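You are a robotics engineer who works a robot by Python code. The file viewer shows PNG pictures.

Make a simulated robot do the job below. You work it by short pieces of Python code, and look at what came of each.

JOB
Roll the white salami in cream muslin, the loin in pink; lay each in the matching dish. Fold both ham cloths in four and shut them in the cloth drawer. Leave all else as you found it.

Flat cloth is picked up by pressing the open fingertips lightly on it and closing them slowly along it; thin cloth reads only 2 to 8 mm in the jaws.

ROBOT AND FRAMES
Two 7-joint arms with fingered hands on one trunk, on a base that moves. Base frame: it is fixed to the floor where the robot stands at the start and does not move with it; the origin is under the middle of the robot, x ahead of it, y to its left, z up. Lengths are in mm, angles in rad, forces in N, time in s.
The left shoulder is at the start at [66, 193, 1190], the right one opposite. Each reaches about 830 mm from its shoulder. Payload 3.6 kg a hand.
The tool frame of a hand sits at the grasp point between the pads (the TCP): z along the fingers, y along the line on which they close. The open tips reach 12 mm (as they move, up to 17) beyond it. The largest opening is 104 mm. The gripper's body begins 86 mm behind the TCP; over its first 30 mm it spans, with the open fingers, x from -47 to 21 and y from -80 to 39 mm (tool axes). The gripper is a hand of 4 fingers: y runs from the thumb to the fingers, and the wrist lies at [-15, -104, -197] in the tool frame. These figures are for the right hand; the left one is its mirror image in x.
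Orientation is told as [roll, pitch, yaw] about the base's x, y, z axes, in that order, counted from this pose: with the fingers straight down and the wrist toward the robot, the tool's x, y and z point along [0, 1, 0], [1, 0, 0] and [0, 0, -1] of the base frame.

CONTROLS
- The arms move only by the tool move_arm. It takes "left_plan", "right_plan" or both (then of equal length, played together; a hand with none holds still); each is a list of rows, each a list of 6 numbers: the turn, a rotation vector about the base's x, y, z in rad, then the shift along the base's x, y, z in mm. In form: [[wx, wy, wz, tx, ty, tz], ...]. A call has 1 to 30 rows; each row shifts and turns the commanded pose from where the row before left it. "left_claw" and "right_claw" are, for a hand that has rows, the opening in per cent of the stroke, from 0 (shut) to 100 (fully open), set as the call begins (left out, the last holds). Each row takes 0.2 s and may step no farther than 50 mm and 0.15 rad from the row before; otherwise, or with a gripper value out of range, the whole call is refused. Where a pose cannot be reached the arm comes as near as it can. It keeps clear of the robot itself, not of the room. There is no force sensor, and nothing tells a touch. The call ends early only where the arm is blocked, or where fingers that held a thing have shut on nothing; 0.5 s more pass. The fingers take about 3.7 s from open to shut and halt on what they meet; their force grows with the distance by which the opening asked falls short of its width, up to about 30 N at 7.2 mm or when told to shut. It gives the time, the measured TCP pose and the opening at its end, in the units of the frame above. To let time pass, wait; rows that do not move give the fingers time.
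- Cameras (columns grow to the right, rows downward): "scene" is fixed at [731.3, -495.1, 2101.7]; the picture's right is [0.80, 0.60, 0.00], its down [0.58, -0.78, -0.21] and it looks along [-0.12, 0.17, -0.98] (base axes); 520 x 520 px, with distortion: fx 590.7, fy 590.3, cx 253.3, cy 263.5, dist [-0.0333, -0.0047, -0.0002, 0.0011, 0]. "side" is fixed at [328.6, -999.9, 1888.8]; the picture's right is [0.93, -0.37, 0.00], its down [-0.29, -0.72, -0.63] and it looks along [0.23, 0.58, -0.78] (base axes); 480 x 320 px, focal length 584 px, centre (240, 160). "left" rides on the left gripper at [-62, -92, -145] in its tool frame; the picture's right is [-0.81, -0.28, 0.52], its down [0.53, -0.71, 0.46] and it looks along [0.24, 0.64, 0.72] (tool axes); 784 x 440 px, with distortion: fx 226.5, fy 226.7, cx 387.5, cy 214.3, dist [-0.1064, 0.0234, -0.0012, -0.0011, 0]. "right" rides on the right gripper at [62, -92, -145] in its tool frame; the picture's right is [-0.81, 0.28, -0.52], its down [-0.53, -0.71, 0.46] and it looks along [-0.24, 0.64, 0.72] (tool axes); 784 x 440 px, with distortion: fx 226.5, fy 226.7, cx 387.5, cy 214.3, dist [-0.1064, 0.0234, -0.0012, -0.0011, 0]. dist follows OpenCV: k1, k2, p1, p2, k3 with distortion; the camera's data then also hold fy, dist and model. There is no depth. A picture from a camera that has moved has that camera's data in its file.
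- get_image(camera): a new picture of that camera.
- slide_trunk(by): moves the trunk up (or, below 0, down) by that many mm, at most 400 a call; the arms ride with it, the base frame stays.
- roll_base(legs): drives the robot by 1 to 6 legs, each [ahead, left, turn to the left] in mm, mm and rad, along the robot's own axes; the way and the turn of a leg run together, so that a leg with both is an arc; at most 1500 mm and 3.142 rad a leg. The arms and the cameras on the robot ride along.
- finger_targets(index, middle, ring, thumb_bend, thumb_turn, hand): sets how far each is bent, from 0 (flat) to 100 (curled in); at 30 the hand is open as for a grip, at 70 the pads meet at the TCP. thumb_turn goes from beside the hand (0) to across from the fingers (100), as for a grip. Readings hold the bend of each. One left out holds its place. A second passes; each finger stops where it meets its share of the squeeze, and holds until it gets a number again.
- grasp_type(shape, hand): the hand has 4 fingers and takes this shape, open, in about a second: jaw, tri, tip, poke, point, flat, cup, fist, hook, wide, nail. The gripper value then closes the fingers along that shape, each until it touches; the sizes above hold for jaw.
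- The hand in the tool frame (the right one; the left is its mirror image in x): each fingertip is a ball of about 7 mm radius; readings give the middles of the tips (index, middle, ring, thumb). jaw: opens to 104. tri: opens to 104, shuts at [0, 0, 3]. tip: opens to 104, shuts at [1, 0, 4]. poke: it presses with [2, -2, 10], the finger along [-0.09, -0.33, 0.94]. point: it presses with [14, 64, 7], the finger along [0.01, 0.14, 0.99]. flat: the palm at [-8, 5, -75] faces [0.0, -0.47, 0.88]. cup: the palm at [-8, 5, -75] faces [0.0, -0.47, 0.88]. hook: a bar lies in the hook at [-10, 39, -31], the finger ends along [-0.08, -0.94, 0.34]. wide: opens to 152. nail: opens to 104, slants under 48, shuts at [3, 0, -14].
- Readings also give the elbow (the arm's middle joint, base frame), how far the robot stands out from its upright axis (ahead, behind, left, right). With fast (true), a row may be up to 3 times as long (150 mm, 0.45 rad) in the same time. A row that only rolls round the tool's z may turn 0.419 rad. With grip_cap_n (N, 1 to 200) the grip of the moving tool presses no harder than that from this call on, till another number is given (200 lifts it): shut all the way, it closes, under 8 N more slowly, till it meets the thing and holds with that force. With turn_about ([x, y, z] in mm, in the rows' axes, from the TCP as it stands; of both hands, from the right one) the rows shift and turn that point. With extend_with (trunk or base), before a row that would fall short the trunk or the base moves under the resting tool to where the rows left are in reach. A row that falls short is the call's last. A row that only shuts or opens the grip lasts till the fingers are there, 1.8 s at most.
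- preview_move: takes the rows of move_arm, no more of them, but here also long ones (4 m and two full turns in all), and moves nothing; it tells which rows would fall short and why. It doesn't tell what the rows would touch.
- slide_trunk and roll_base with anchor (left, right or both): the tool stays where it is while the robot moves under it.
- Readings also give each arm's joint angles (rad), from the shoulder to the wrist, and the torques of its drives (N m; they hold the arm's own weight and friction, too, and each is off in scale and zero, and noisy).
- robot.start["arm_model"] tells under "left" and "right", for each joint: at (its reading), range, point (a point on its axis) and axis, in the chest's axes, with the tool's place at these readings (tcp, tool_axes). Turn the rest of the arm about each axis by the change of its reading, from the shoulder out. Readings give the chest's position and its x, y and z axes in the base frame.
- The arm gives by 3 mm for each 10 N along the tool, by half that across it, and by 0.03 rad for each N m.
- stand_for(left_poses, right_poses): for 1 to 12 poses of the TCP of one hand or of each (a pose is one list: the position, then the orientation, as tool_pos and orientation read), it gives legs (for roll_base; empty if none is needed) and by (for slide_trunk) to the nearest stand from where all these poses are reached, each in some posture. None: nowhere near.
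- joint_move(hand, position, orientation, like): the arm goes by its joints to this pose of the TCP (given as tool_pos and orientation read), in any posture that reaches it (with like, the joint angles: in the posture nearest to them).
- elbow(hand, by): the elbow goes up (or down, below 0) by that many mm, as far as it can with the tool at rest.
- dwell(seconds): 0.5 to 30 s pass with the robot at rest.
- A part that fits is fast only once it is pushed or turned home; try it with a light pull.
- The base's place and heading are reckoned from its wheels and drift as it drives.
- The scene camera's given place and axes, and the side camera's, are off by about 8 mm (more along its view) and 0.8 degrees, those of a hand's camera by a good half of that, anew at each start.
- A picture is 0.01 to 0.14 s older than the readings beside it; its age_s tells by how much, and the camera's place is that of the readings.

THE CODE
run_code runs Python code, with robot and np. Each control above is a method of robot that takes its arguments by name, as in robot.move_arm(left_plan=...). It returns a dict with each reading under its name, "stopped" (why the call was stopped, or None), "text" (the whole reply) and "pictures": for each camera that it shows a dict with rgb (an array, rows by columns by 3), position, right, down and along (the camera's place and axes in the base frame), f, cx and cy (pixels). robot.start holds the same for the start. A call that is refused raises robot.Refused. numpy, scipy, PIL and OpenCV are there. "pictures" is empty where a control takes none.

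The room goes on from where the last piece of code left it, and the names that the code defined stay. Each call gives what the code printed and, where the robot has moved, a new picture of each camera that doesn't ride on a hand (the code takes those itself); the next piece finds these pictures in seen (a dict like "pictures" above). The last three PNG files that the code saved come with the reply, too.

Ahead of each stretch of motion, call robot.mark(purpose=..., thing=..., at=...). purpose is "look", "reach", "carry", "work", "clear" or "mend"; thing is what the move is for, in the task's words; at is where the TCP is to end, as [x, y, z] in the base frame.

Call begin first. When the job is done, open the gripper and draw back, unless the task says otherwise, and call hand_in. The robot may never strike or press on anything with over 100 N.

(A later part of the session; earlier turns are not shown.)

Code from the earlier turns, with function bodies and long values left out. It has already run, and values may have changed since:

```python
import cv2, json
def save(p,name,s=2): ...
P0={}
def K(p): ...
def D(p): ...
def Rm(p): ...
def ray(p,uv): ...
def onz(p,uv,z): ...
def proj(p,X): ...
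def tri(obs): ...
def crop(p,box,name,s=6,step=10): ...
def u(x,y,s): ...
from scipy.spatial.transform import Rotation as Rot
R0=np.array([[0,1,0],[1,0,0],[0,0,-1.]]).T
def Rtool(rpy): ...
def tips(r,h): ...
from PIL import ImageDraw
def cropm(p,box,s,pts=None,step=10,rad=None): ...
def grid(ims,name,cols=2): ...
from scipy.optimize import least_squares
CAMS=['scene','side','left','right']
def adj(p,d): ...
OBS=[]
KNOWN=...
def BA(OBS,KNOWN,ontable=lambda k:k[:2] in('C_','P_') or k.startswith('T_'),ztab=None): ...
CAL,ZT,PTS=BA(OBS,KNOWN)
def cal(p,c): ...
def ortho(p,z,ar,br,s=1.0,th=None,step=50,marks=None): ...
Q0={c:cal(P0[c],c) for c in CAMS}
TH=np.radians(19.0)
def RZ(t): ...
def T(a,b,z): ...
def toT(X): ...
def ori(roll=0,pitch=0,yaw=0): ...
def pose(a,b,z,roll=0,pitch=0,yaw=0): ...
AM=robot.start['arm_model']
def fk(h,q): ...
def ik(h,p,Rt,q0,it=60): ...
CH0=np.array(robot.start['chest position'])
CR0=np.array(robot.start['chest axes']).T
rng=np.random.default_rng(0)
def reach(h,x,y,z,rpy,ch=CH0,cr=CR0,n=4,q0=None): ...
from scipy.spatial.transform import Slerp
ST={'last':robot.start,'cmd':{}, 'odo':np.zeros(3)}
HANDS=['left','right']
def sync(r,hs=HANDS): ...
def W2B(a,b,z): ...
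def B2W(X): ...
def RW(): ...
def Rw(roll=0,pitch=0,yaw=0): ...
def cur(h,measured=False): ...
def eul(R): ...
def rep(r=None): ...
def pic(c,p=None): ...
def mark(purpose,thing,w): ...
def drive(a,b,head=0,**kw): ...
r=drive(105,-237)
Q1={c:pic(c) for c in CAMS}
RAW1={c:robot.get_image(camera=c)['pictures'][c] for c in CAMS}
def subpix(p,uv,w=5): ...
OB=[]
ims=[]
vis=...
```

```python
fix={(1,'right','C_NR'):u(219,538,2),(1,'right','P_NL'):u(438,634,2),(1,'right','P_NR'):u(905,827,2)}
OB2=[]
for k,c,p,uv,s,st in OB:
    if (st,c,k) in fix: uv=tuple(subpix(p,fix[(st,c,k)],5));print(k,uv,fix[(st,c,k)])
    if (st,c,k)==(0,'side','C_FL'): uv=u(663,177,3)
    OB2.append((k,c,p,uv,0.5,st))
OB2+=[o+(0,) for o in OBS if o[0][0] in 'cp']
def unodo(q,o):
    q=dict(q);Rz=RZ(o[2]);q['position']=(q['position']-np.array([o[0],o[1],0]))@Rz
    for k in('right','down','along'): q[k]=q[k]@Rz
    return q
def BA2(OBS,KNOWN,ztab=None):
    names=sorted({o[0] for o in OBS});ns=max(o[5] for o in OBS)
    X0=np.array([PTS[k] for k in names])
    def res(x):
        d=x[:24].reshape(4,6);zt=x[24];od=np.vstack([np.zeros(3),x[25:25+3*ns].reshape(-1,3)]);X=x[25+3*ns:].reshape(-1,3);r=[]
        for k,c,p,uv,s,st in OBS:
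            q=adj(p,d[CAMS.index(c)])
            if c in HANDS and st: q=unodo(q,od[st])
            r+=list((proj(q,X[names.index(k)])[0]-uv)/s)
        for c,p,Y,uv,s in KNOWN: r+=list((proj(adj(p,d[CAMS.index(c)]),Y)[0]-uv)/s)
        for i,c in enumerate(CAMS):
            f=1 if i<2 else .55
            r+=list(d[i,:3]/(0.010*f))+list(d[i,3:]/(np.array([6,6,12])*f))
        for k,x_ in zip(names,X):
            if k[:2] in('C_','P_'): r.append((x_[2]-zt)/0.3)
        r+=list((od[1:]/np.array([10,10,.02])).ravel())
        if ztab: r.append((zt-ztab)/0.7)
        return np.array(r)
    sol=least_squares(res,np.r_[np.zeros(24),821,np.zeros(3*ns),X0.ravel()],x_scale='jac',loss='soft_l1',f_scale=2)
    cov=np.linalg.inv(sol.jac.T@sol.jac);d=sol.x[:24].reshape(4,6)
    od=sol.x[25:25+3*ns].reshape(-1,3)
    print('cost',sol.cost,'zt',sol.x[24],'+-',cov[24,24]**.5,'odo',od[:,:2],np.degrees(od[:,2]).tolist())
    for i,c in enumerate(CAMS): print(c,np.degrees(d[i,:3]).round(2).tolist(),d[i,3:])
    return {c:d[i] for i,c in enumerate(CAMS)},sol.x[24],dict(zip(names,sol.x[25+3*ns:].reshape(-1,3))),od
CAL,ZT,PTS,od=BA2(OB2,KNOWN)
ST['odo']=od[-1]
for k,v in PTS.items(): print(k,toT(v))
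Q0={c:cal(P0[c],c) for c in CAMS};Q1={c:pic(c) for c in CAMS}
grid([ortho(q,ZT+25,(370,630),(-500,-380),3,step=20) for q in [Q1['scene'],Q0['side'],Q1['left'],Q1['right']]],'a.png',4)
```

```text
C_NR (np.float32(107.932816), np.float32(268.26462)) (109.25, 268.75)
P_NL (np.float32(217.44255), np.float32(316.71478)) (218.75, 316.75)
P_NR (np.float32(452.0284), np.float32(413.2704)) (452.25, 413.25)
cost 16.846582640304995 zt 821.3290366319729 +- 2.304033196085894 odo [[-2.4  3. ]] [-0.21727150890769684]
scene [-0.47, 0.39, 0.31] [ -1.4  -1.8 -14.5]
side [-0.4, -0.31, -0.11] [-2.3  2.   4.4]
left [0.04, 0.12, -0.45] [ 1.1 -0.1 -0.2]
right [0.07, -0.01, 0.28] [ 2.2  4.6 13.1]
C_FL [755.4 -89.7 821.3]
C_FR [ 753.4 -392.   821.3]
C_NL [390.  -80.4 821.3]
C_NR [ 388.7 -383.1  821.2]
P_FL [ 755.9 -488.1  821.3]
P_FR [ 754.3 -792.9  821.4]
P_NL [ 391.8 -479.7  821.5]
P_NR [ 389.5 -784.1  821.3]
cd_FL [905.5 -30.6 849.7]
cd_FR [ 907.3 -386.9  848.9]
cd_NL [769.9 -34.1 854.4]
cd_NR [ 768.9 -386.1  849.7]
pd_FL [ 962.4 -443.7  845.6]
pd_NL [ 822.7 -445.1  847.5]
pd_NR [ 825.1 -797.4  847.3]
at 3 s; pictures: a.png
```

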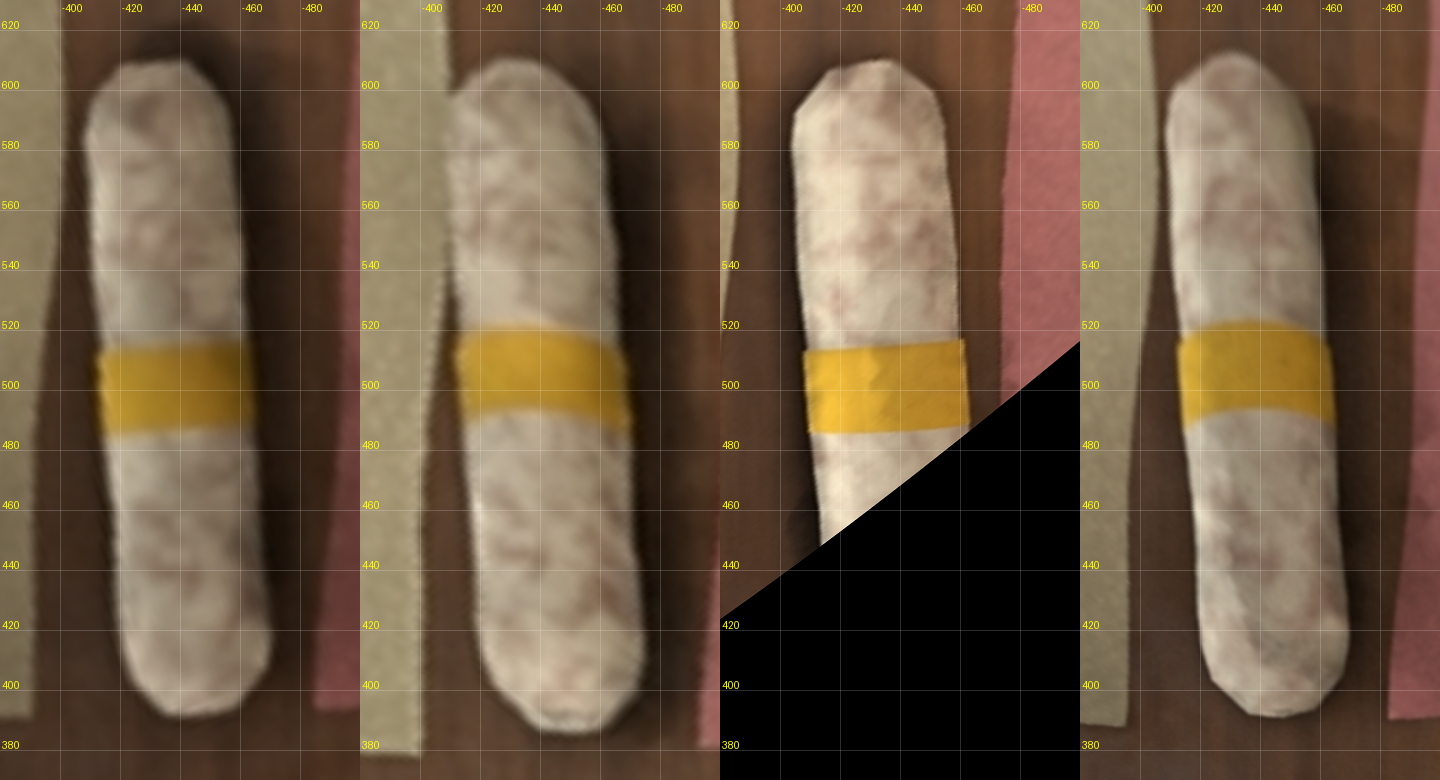

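```python
def wp(a,b,z,roll=0,pitch=0,yaw=0,v=None,R=None): return (np.array([a,b,z],float),Rw(roll,pitch,yaw) if R is None else R,v)
def plan(paths,v=40,w=0.125,sm=2.0):
    hs=list(paths);n=max(len(p) for p in paths.values())
    W={h:[cur(h)+(None,)]+list(paths[h])+[paths[h][-1]]*(n-len(paths[h])) for h in hs}
    ts=[0]
    for i in range(1,n+1):
        c=1e-3
        for h in hs:
            p0,Ra,_=W[h][i-1];p1,Rb,vv=W[h][i]
            c=max(c,np.linalg.norm(p1-p0)/(vv or v),Rot.from_matrix(Rb@Ra.T).magnitude()/w)
        ts.append(ts[-1]+c)
    ts=np.array(ts);N=int(np.ceil(ts[-1]+sm-1e-6));ts=ts*max(N-sm,1e-3)/ts[-1]
    out={};ends={}
    for h in hs:
        Pp=np.array([x[0] for x in W[h]]);sl=Slerp(ts,Rot.from_matrix([x[1] for x in W[h]]))
        pp,Rp=W[h][0][:2];rows=[]
        for k in range(1,N+1):
            tt=np.clip(k-np.linspace(0,sm,9),0,ts[-1])
            p=np.array([np.interp(tt,ts,Pp[:,j]).mean() for j in range(3)]);R=sl(tt).mean().as_matrix()
            rows.append([float(x) for x in np.r_[RW()@Rot.from_matrix(R@Rp.T).as_rotvec(),RW()@(p-pp)]]);pp,Rp=p,R
        out[h]=rows
    return out
def apply_rows(h,rows):
    p,R=ST['cmd'][h]
    for x in rows: p=p+np.array(x[3:]);R=Rot.from_rotvec(x[:3]).as_matrix()@R
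    ST['cmd'][h]=(p,R)
def run(rows,lc=None,rc=None,quiet=False,**kw):
    N=len(next(iter(rows.values())));nc=int(np.ceil(N/30));L=int(np.ceil(N/nc))
    for i in range(0,N,L):
        a={h+'_plan':rows[h][i:i+L] for h in rows}
        if i==0:
            if lc is not None: a['left_claw']=float(lc)
            if rc is not None: a['right_claw']=float(rc)
        r=robot.move_arm(**a,**kw);ST['last']=r
        for h in rows: apply_rows(h,rows[h][i:i+L])
        if r['stopped'] or 'short' in r['text']:
            print('!!',r['stopped'],[l for l in r['text'].split('\n') if 'short' in l]);rep(r);sync(r,list(rows));raise RuntimeError('stopped')
    if not quiet: rep(r)
    return r
def go(left=None,right=None,v=40,w=0.125,sm=2.0,lc=None,rc=None,pre=False,quiet=False,**kw):
    rows=plan({h:p for h,p in(('left',left),('right',right)) if p},v,w,sm)
    if pre:
        N=len(next(iter(rows.values())))
        if N>30:
            k=int(np.ceil(N/30));rr={}
            for h in rows:
                rr[h]=[]
                for i in range(0,N,k):
                    Rr=Rot.identity();t=np.zeros(3)
                    for x in rows[h][i:i+k]: Rr=Rot.from_rotvec(x[:3])*Rr;t+=x[3:]
                    rr[h].append([float(x) for x in np.r_[Rr.as_rotvec(),t]])
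            rows=rr
        r=robot.preview_move(**{h+'_plan':rows[h] for h in rows});print(N,'rows:',r['text']);return r
    return run(rows,lc,rc,quiet,**kw)
def pct(mm): return 100*mm/104
for yaw in [0,10,20,30]:
    print(yaw,[x for x in range(260,400,10) if reach('right',x,-88,832,[0,0,yaw]) is not None])
Rp=[wp(496,-438,925,0,0,94),wp(496,-438,842,0,0,94,v=25)]
Lp=[wp(440,-60,950,0,0,-20)]
go(left=Lp,right=Rp,pre=True)
go(left=Lp,right=Rp+[wp(496,-438,900,0,0,94),wp(570,-242,890),wp(570,-242,845)],pre=True)
```

```text
0 [340, 350, 360, 370, 380, 390]
10 [350, 360, 370, 380, 390]
20 [340, 350, 360, 370, 380, 390]
30 [340, 350, 360, 370, 380, 390]
19 rows: left hand would fall short: row 9, 10, 11, 12, 13, 14, 15 (row 9: joint 4 at its end (1 is at the shoulder); short by 8.0 mm and 0.017 rad; the last pose is in reach with the trunk moved by 100.0 mm; with extend_with the robot looks for a place from which the rows are in reach)
left fingertips at the last pose, as now bent (base frame): [[492.0, 80.0, 947.0], [494.0, 97.0, 946.0], [495.0, 114.0, 950.0], [376.0, 88.0, 948.0]]
right fingertips at the last pose, as now bent (base frame): [[581.0, -201.0, 839.0], [596.0, -193.0, 838.0], [612.0, -187.0, 842.0], [632.0, -306.0, 840.0]]
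35 rows: left hand would fall short: row 5, 6, 7, 8, 9, 10, 11, 12, 13, 14, 15, 16, 17, 18 (row 5: joint 4 at its end (1 is at the shoulder); short by 26.0 mm and 0.035 rad; the last pose is in reach with the trunk moved by 100.0 mm; with extend_with the robot looks for a place from which the rows are in reach)
left fingertips at the last pose, as now bent (base frame): [[492.0, 80.0, 947.0], [493.0, 97.0, 946.0], [494.0, 114.0, 950.0], [375.0, 89.0, 948.0]]
right fingertips at the last pose, as now bent (base frame): [[669.0, -18.0, 842.0], [675.0, -34.0, 841.0], [680.0, -50.0, 845.0], [560.0, -62.0, 843.0]]
at 3 s; pictures: scene, side
```

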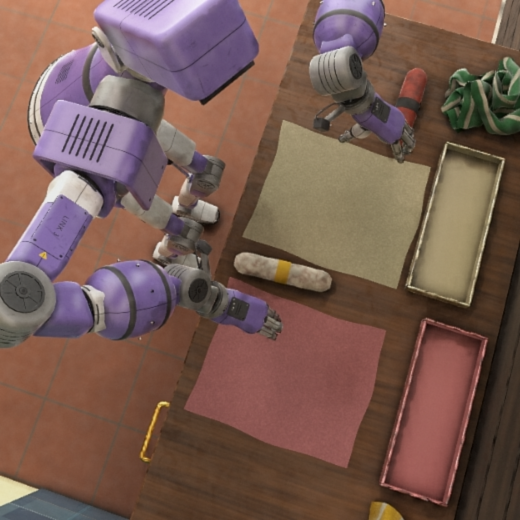

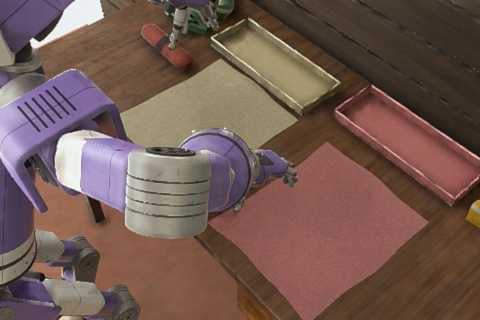

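```python
Lp=[wp(470,-130,1000,0,0,-50),wp(405,-112,900,0,0,-90)]
Rp=[wp(496,-438,915,0,0,94),wp(496,-438,842,0,0,94,v=25)]
go(left=Lp,right=Rp,pre=True)
for roll in [-20,0,20,40]:
    for z in [830,900,960]:
        print(roll,z,[x for x in range(260,640,40) if reach('right',x,-122,z,[roll,0,90],n=3) is not None])
```

```text
21 rows: every row is in reach
left fingertips at the last pose, as now bent (base frame): [[430.0, -30.0, 896.0], [447.0, -25.0, 895.0], [463.0, -21.0, 899.0], [398.0, 83.0, 897.0]]
right fingertips at the last pose, as now bent (base frame): [[581.0, -201.0, 838.0], [596.0, -194.0, 837.0], [612.0, -187.0, 841.0], [632.0, -307.0, 839.0]]
-20 830 [300, 340, 380, 420, 460, 500, 540, 580, 620]
-20 900 [380, 420, 460, 500, 540, 580, 620]
-20 960 [380, 420, 460, 500, 540, 580, 620]
0 830 [260, 300, 340, 380, 420, 460, 500, 540, 580, 620]
0 900 [300, 340, 380, 420, 460, 500, 540, 580, 620]
0 960 [300, 340, 380, 420, 460, 500, 540, 580, 620]
20 830 [260, 300, 340, 380, 420, 460, 500, 540]
20 900 [260, 300, 340, 380, 420, 460, 500, 540]
20 960 [260, 300, 340, 380, 420, 460, 500, 540, 580]
40 830 [260, 300, 340, 380, 420, 460]
40 900 [260, 300, 340, 380, 420, 460, 500]
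40 960 [260, 300, 340, 380, 420, 460, 500]
at 3 s; pictures: scene, side
```

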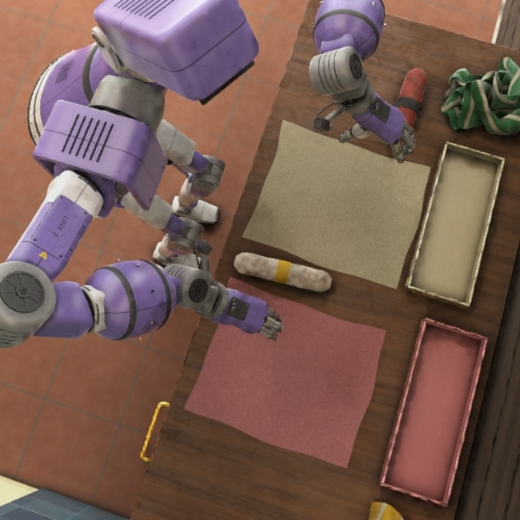

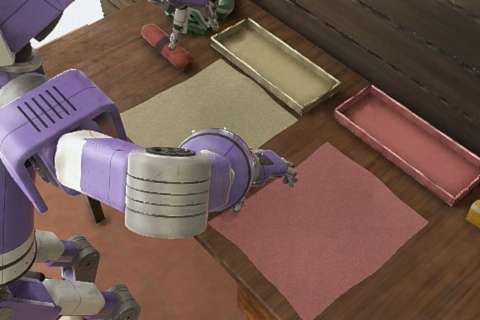

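```python
mark('reach','white salami',(496,-438,850))
Rp=[wp(496,-438,915,0,0,94),wp(496,-438,850,0,0,94,v=25)]
r=go(left=Lp,right=Rp,lc=42,rc=75)
print(r['left_fingertips'],r['right_fingertips'])
TIP=[(r[h+'_opening'],r[h+'_fingertips']) for h in HANDS]
Q={c:pic(c) for c in HANDS}
save(Q['left'],'left.png',1.6);save(Q['right'],'right.png',1.6)
```

```text
left [ 405.2 -112.7  899.1] [  0.2  -0.2 -89.8] err [ 0.2 -0.7 -0.9] [-0.2 -0.2  0.2] open 42.4 bend [54.0, 54.0, 53.0, 55.0, 100.0] elbow [ 282.  244. 1137.]
right [ 496.5 -438.7  849.2] [ 0.   0.  93.9] err [ 0.5 -0.7 -0.8] [-0.  -0.  -0.1] open 75.6 bend [40.0, 40.0, 40.0, 42.0, 99.0] elbow [ 384. -641. 1283.]
t 7.3 base [ 104.4 -240.6] -0.4 chest [ 154.7 -237.7 1198.9] tilt 24.8
[[-6.3, 28.6, 4.4], [10.5, 29.7, 4.1], [27.2, 29.9, -0.2], [0.0, -29.6, 2.9]] [[5.2, 46.0, 3.8], [-10.8, 46.7, 4.1], [-26.8, 46.9, 0.0], [0.7, -47.7, 3.5]]
at 7 s; pictures: scene, side, left.png, right.png
```

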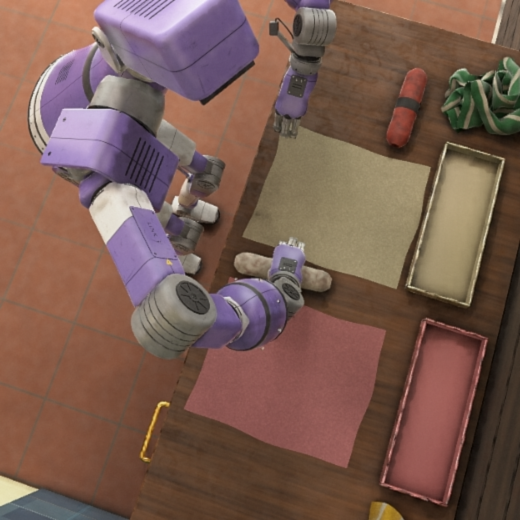

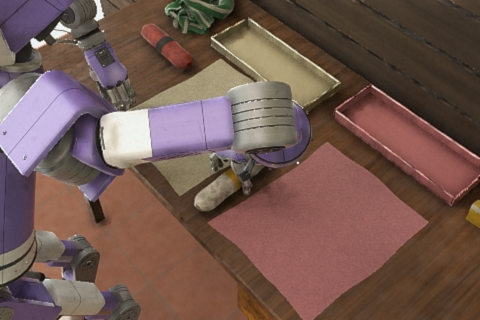

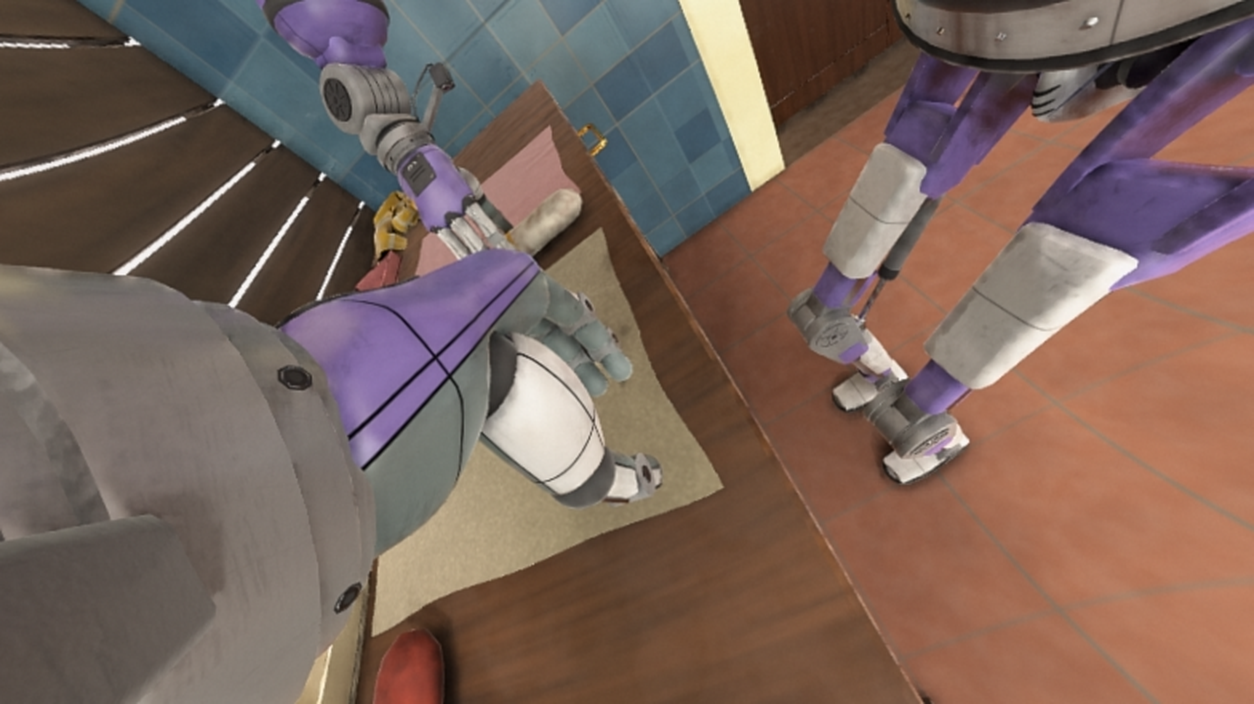

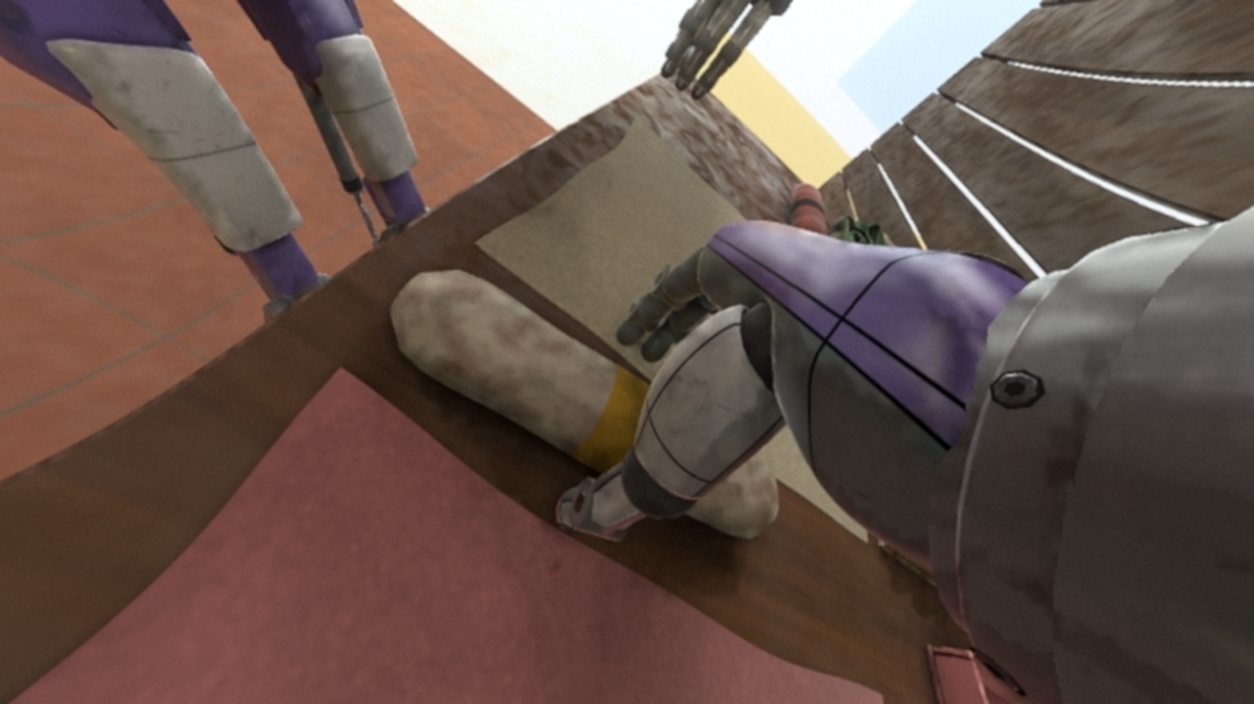

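```python
Z6=[0.]*6
def rows_w(h,steps): return [[0.,0.,0.]+[float(x) for x in RW()@np.array(s,float)] for s in steps]
r=run({'right':rows_w('right',[(0,0,-4),(0,0,-3),(0,0,0),(0,0,0),(0,0,0),(0,0,0)])},rc=0,grip_cap_n=20)
print(r['right_fingertips'])
Q={c:pic(c) for c in ['right']}
save(Q['right'],'right.png',1.6)
```

```text
left [ 405.4 -112.9  899.3] [  0.2  -0.2 -89.8] err [ 0.4 -0.9 -0.7] [-0.2 -0.2  0.2] open 42.4 bend [54.0, 54.0, 53.0, 55.0, 100.0] elbow [ 282.  244. 1137.]
right [ 496.5 -438.9  842.3] [ 0.   0.  93.9] err [ 0.5 -0.9 -0.7] [-0.  -0.  -0.1] open 46.2 bend [53.0, 53.0, 53.0, 51.0, 100.0] elbow [ 386. -642. 1277.]
t 8.9 base [ 104.4 -240.6] -0.4 chest [ 154.7 -237.8 1198.9] tilt 24.8
[[6.1, 29.6, 4.2], [-11.5, 29.4, 3.7], [-27.0, 29.7, 1.1], [0.1, -31.8, 3.1]]
at 9 s; pictures: scene, side, right.png
```

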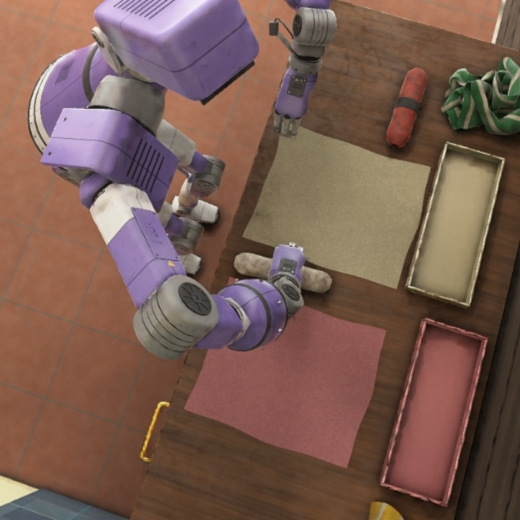

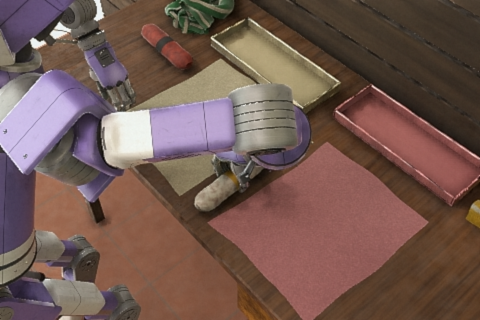

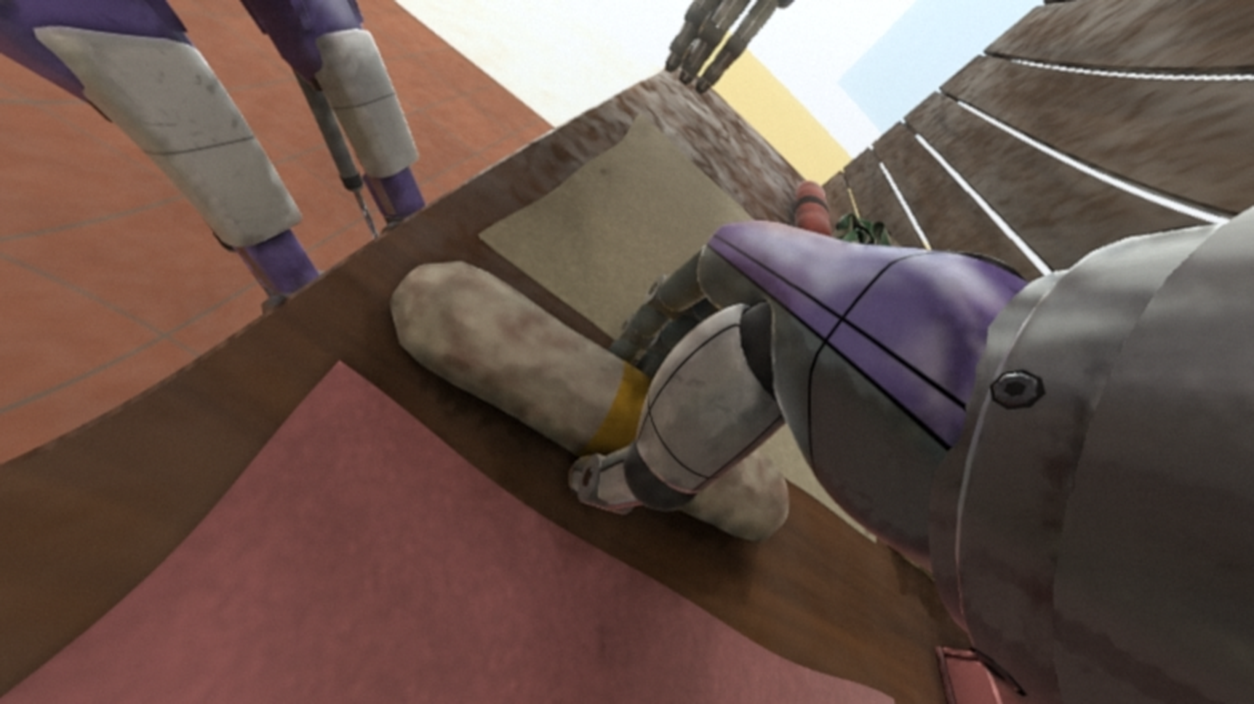

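```python
mark('carry','white salami',(557,-232,845))
r=go(right=[wp(500,-430,880,0,0,92,v=20),wp(557,-232,880,0,0,0),wp(557,-232,845,0,0,0,v=14)])
Q={c:pic(c) for c in CAMS}
save(Q['right'],'right.png',1.6)
grid([ortho(Q[c],ZT+25,(340,780),(-440,-40),1.6) for c in ['scene','right']],'a.png')
```

```text
!! None ['right hand out of reach, approached as far as the arm can: row 15 (row 15: joint 1, 2 at its end (1 is at the shoulder); short by 11.0 mm and 0.087 rad)']
left [ 405.5 -112.8  899.2] [  0.2  -0.2 -89.8] err [ 0.5 -0.8 -0.8] [-0.2 -0.2  0.2] open 42.4 bend [54.0, 54.0, 53.0, 55.0, 100.0] elbow [ 284.  244. 1142.]
right [ 549.3 -264.2  879.1] [ 0.2  0.1 14.1] err [ -7.7 -32.2  34.1] [ 0.2  0.1 14.1] open 41.6 bend [53.0, 53.0, 53.0, 55.0, 100.0] elbow [ 447. -580. 1166.]
t 12.4 base [ 104.4 -240.6] -0.4 chest [ 154.7 -237.7 1199.2] tilt 24.8
Traceback (most recent call last):
  File "code17", line 3, in <module>
    r=go(right=[wp(500,-430,880,0,0,92,v=20),wp(557,-232,880,0,0,0),wp(557,-232,845,0,0,0,v=14)])
  File "code13", line 55, in go
    return run(rows,lc,rc,quiet,**kw)
  File "code13", line 38, in run
    print('!!',r['stopped'],[l for l in r['text'].split('\n') if 'short' in l]);rep(r);sync(r,list(rows));raise RuntimeError('stopped')
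                                                                                                          ^^^^^^^^^^^^^^^^^^^^^^^^^^^^^
RuntimeError: stopped
at 12 s; pictures: scene, side
```

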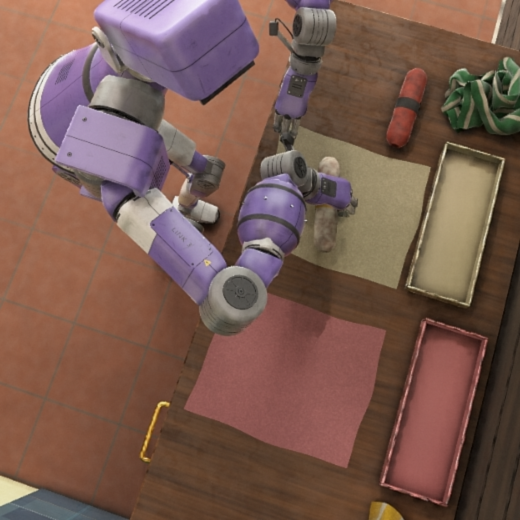

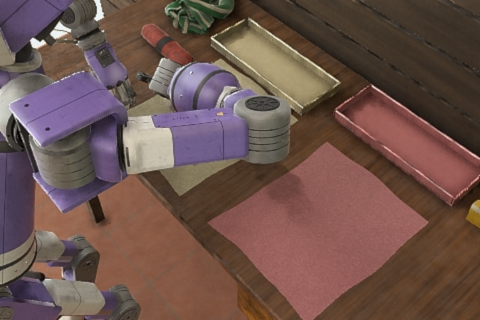

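```python
r=ST['last'];print(r['text'])
Q={c:pic(c) for c in CAMS}
save(Q['right'],'right.png',1.6);save(Q['left'],'left.png',1.6)
go(right=[wp(557,-232,875,0,0,0),wp(557,-232,845,0,0,0,v=14)],pre=True)
go(right=[wp(557,-232,875,0,-10,0),wp(557,-232,845,0,-10,0,v=14)],pre=True)
```

```text
time: 12.4
left_tool_pos: [417.9, 26.7, 899.2]
left_orientation: [0.003, -0.003, -1.239]
left_opening: 42.4
left_shape: jaw
left_bend: [54.0, 54.0, 53.0, 55.0, 100.0]
left_fingertips: [[-6.3, 28.6, 4.4], [10.5, 29.7, 4.1], [27.2, 29.9, -0.2], [0.0, -29.6, 2.9]]
left_joint angles: [1.588, 1.272, -1.489, 2.426, 1.536, -0.859, -0.527]
left_joint torques: [10.64, 1.55, 3.74, 1.04, 0.4, 0.55, 0.1]
left_elbow: [188.0, 325.0, 1142.0]
right_tool_pos: [602.8, -70.3, 879.1]
right_orientation: [0.003, 0.002, 0.574]
right_opening: 41.6
right_shape: jaw
right_bend: [53.0, 53.0, 53.0, 55.0, 100.0]
right_fingertips: [[6.1, 29.6, 4.2], [-10.5, 29.5, 4.0], [-28.0, 28.8, 0.2], [-0.3, -31.6, 2.3]]
right_joint angles: [-1.164, 2.562, 1.21, 2.189, 0.627, -1.239, 1.62]
right_joint torques: [14.55, -0.78, 7.05, 1.26, -1.06, 0.18, 0.12]
right_elbow: [607.0, -402.0, 1166.0]
right hand out of reach, approached as far as the arm can: row 15 (row 15: joint 1, 2 at its end (1 is at the shoulder); short by 11.0 mm and 0.087 rad)
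right joints allow a turn about the tool's z of: [0.0, -0.873]
trunk travel left (down, up): [-422.0, 114.0]
robot x, y, heading: [174.0, -191.2, 0.321]
stands out: [510.0, 260.0, 540.0, 410.0]
chest position: [220.7, -172.3, 1199.2]
chest axes: [[0.8502, 0.2853, -0.4425], [-0.3181, 0.9481, 0.0], [0.4195, 0.1407, 0.8968]]
7 rows: right hand would fall short: row 1, 2, 3, 4, 5, 7 (row 1: joint 1, 2 at its end (1 is at the shoulder); short by 4.0 mm and 0.017 rad; another posture of the arm reaches the last pose; with extend_with the robot looks for a place from which the rows are in reach)
right fingertips at the last pose, as now bent (base frame): [[625.0, -22.0, 841.0], [630.0, -38.0, 841.0], [636.0, -54.0, 845.0], [570.0, -47.0, 842.0]]
7 rows: right hand would fall short: row 1, 2, 3, 4, 5, 7 (row 1: joint 1, 2 at its end (1 is at the shoulder); short by 4.0 mm and 0.017 rad; another posture of the arm reaches the last pose; with extend_with the robot looks for a place from which the rows are in reach)
right fingertips at the last pose, as now bent (base frame): [[625.0, -22.0, 847.0], [631.0, -38.0, 847.0], [635.0, -54.0, 850.0], [571.0, -47.0, 837.0]]
at 12 s; pictures: scene, side, right.png, left.png
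```

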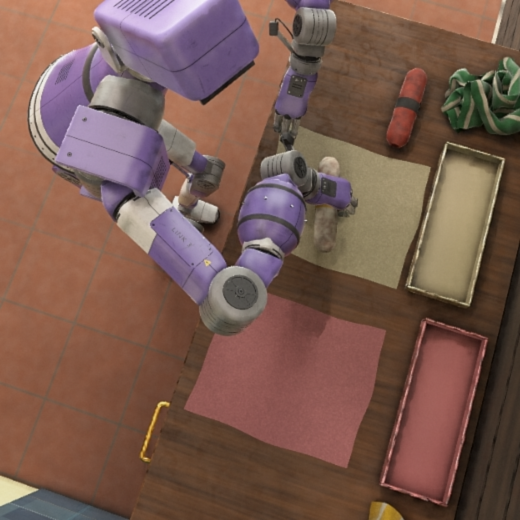

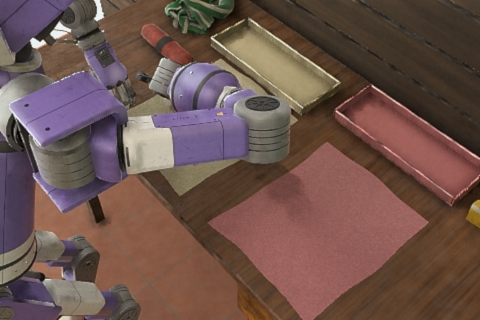

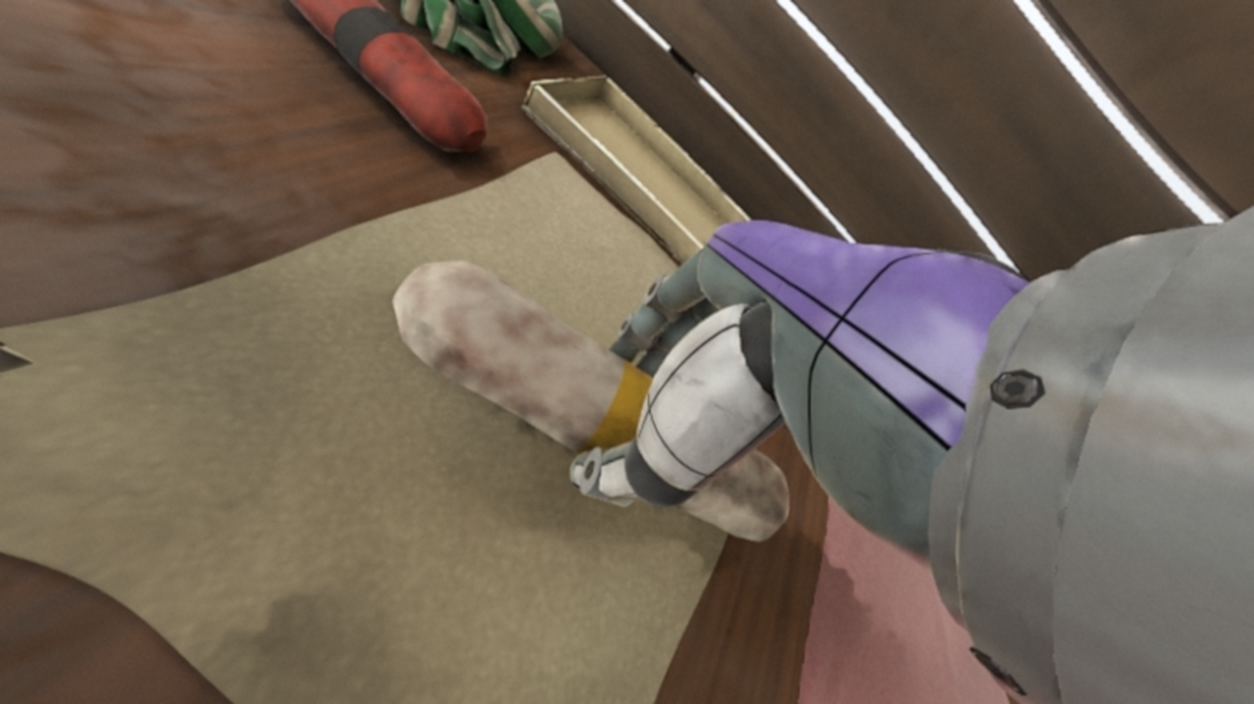

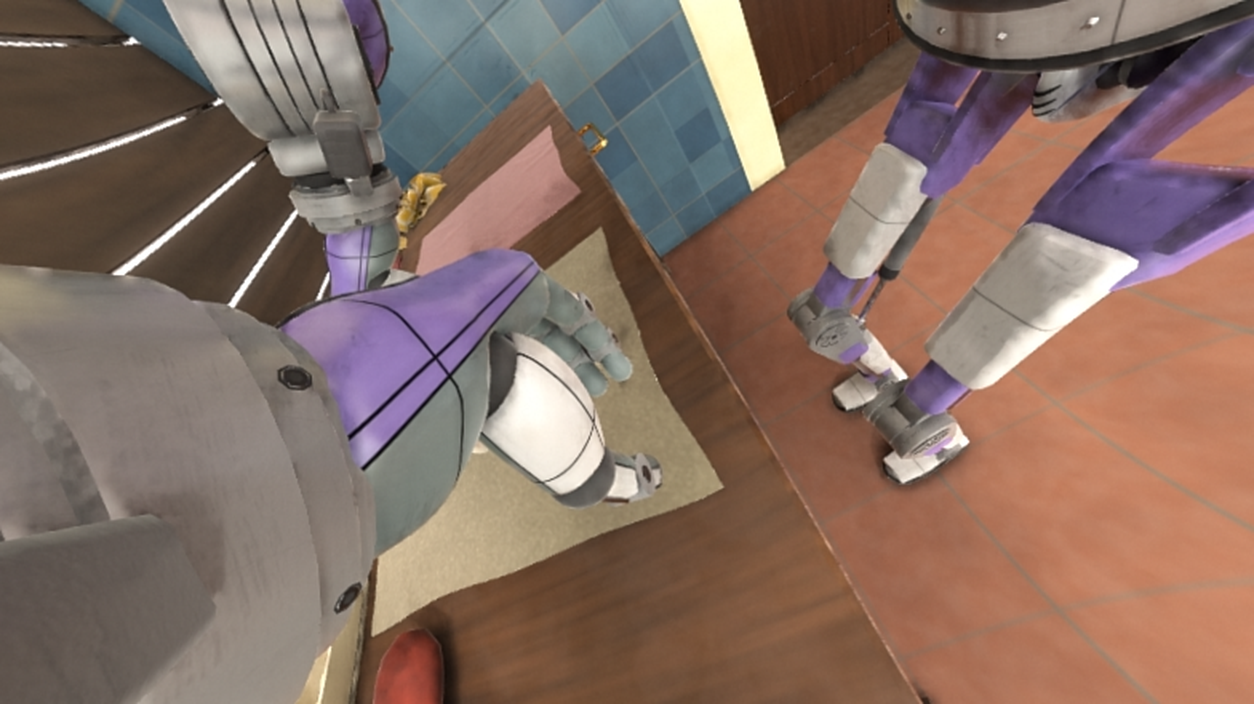

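```python
_run0=run
def go(left=None,right=None,v=40,w=0.125,sm=2.0,lc=None,rc=None,pre=False,quiet=False,check=True,**kw):
    rows=plan({h:p for h,p in(('left',left),('right',right)) if p},v,w,sm)
    if pre or check:
        N=len(next(iter(rows.values())));rr=rows
        if N>30:
            k=int(np.ceil(N/30));rr={}
            for h in rows:
                rr[h]=[]
                for i in range(0,N,k):
                    Rr=Rot.identity();t=np.zeros(3)
                    for x in rows[h][i:i+k]: Rr=Rot.from_rotvec(x[:3])*Rr;t+=x[3:]
                    rr[h].append([float(x) for x in np.r_[Rr.as_rotvec(),t]])
        r=robot.preview_move(**{h+'_plan':rr[h] for h in rr})
        txt='\n'.join(l for l in r['text'].split('\n') if 'fingertips at' not in l)
        if pre: print(N,'rows:',txt);return 'every row is in reach' in txt
        if 'every row is in reach' not in txt: print(N,'rows:',txt);raise RuntimeError('preview says short; nothing moved')
    return run(rows,lc,rc,quiet,**kw)
mark('carry','white salami',(557,-232,845))
r=drive(104,-158,-0.4,anchor='both')
print(r['right_joint angles'],r['left_joint angles'])
go(right=[wp(557,-232,870,0,0,0),wp(557,-232,845,0,0,0,v=14)],pre=True)
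Q={c:pic(c) for c in CAMS}
grid([ortho(Q[c],ZT,(340,800),(-540,-40),1.5) for c in ['scene','right','left']],'a.png')
```

```text
left [ 405.2 -113.8  899.3] [  0.2  -0.1 -89.7] err [0. 0. 0.] [0. 0. 0.] open 42.4 bend [54.0, 54.0, 53.0, 55.0, 100.0] elbow [ 358.  274. 1105.]
right [ 549.8 -265.1  879.7] [ 0.2  0.1 14.3] err [0. 0. 0.] [0. 0. 0.] open 41.3 bend [53.0, 53.0, 53.0, 55.0, 100.0] elbow [ 394. -569. 1181.]
t 14.7 base [ 105.9 -155. ] -0.2 chest [ 154.1 -156.6 1199.2] tilt 24.8
[-1.098, 2.279, 1.119, 2.272, 0.593, -1.082, 1.494] [1.58, 0.958, -1.478, 2.419, 1.278, -0.935, -0.143]
6 rows: every row is in reach
at 15 s; pictures: scene, side, a.png
```

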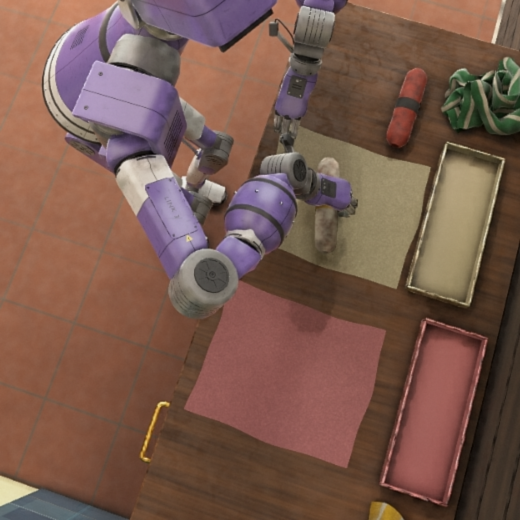

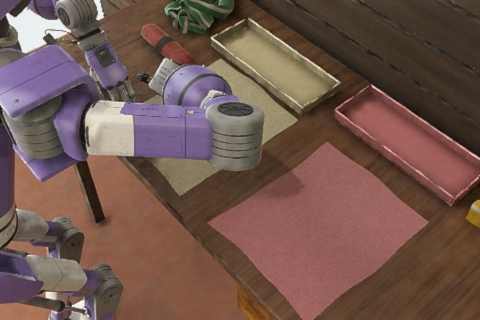

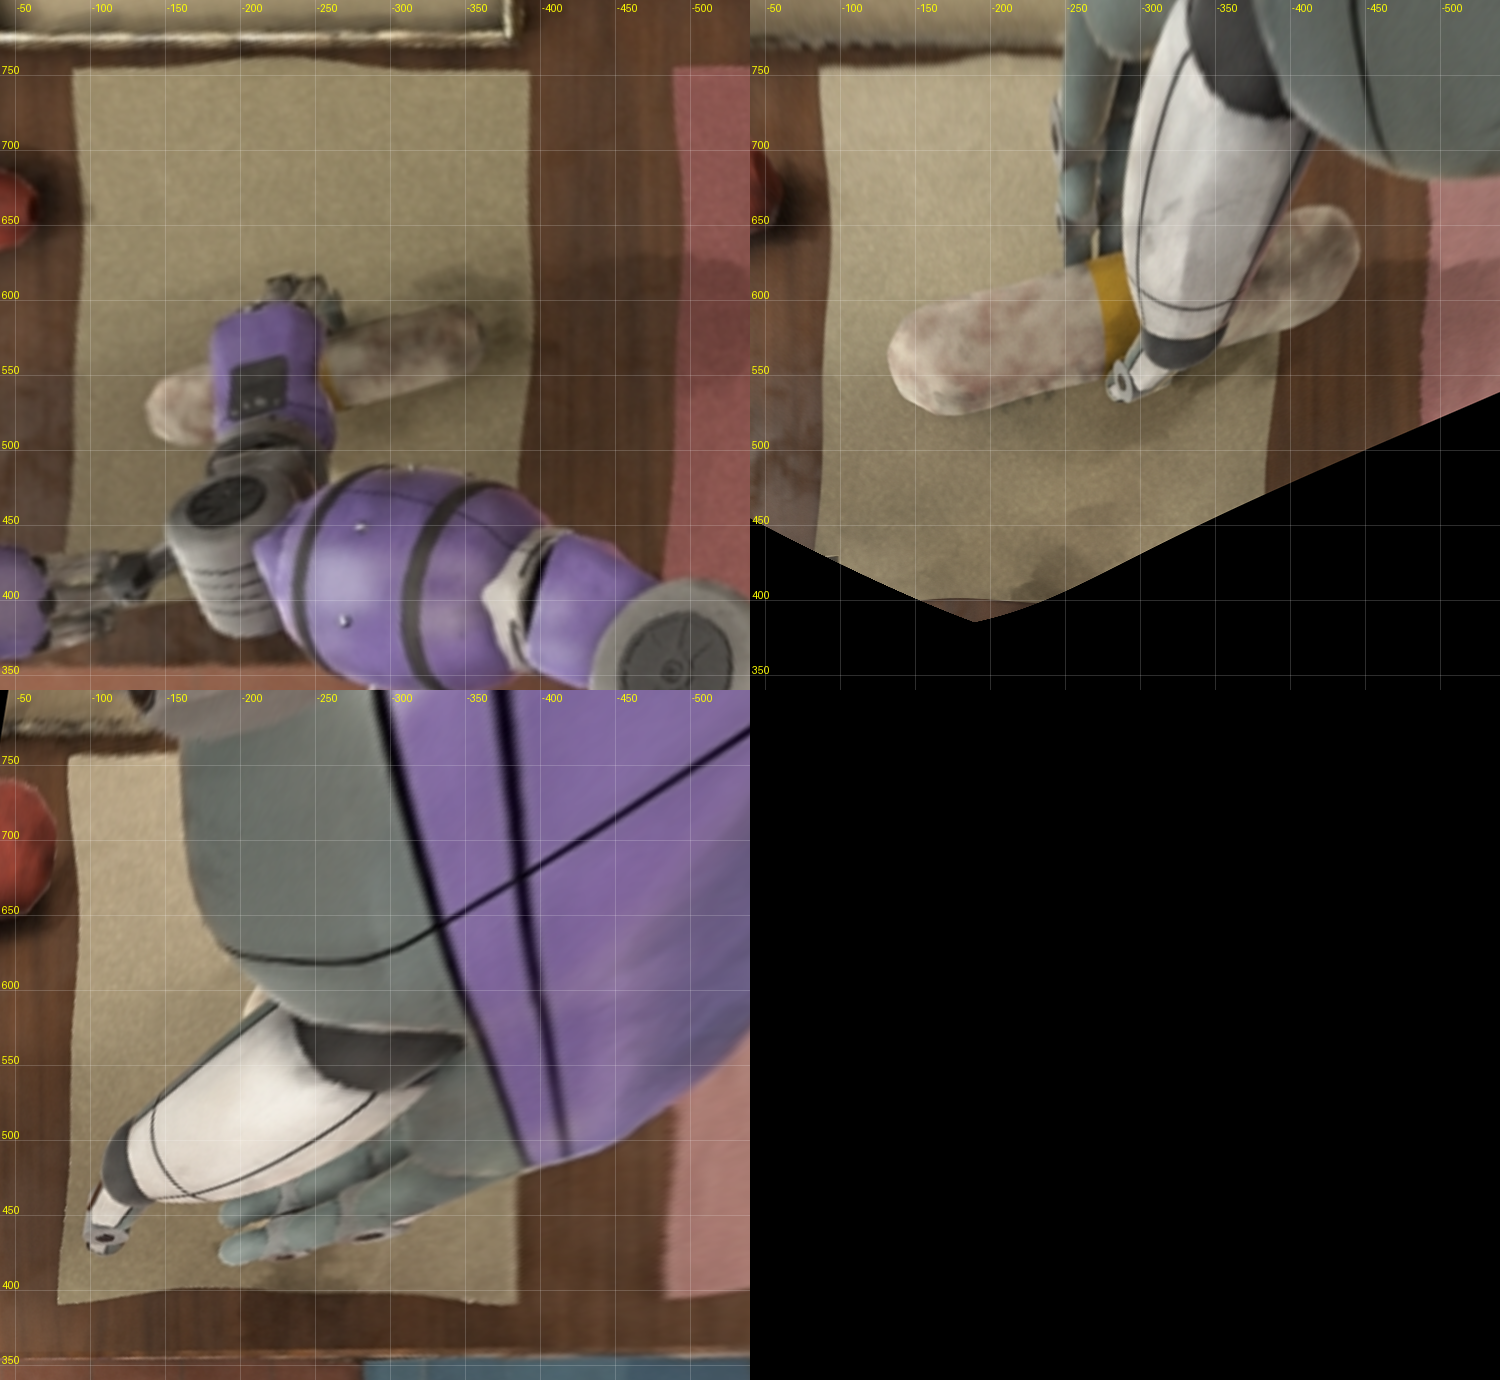

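```python
r=go(right=[wp(557,-234,866,0,0,0),wp(557,-234,844,0,0,0,v=12)])
mark('clear','white salami',(557,-240,905))
r=run({'right':[Z6]*3},rc=70,quiet=True)
r=go(right=[wp(557,-236,900,0,0,0,v=30)])
print(r['right_joint angles'])
Q={c:pic(c) for c in CAMS}
grid([ortho(Q[c],ZT+25,(340,800),(-440,-40),1.5) for c in ['scene','right']],'a.png')
save(Q['right'],'right.png',1.6)
```

```text
left [ 405.3 -113.1  899.2] [  0.2  -0.2 -89.7] err [ 0.1  0.7 -0.1] [-0.1 -0.  -0. ] open 42.4 bend [54.0, 54.0, 53.0, 55.0, 100.0] elbow [ 357.  275. 1105.]
right [ 556.8 -234.   844.4] [-0.1  0.1  0.2] err [-0.2  0.   0.4] [-0.1  0.1  0.2] open 41.3 bend [53.0, 53.0, 53.0, 55.0, 100.0] elbow [ 440. -509. 1170.]
t 16.2 base [ 105.8 -154.9] -0.2 chest [ 154.2 -156.  1199.2] tilt 24.8
left [ 405.1 -113.   899.2] [  0.2  -0.2 -89.7] err [-0.1  0.8 -0.1] [-0.1 -0.  -0. ] open 42.4 bend [54.0, 54.0, 53.0, 55.0, 100.0] elbow [ 357.  275. 1105.]
right [ 556.5 -235.3  900.6] [ 0.   0.  -0.1] err [-0.5  0.7  0.6] [-0.  -0.  -0.1] open 74.5 bend [42.0, 42.0, 42.0, 41.0, 99.0] elbow [ 435. -518. 1207.]
t 19.2 base [ 105.9 -154.8] -0.2 chest [ 154.  -156.  1199.2] tilt 24.8
[-1.0, 2.491, 1.1, 2.251, 0.709, -1.306, 1.831]
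at 19 s; pictures: scene, side, a.png, right.png
```

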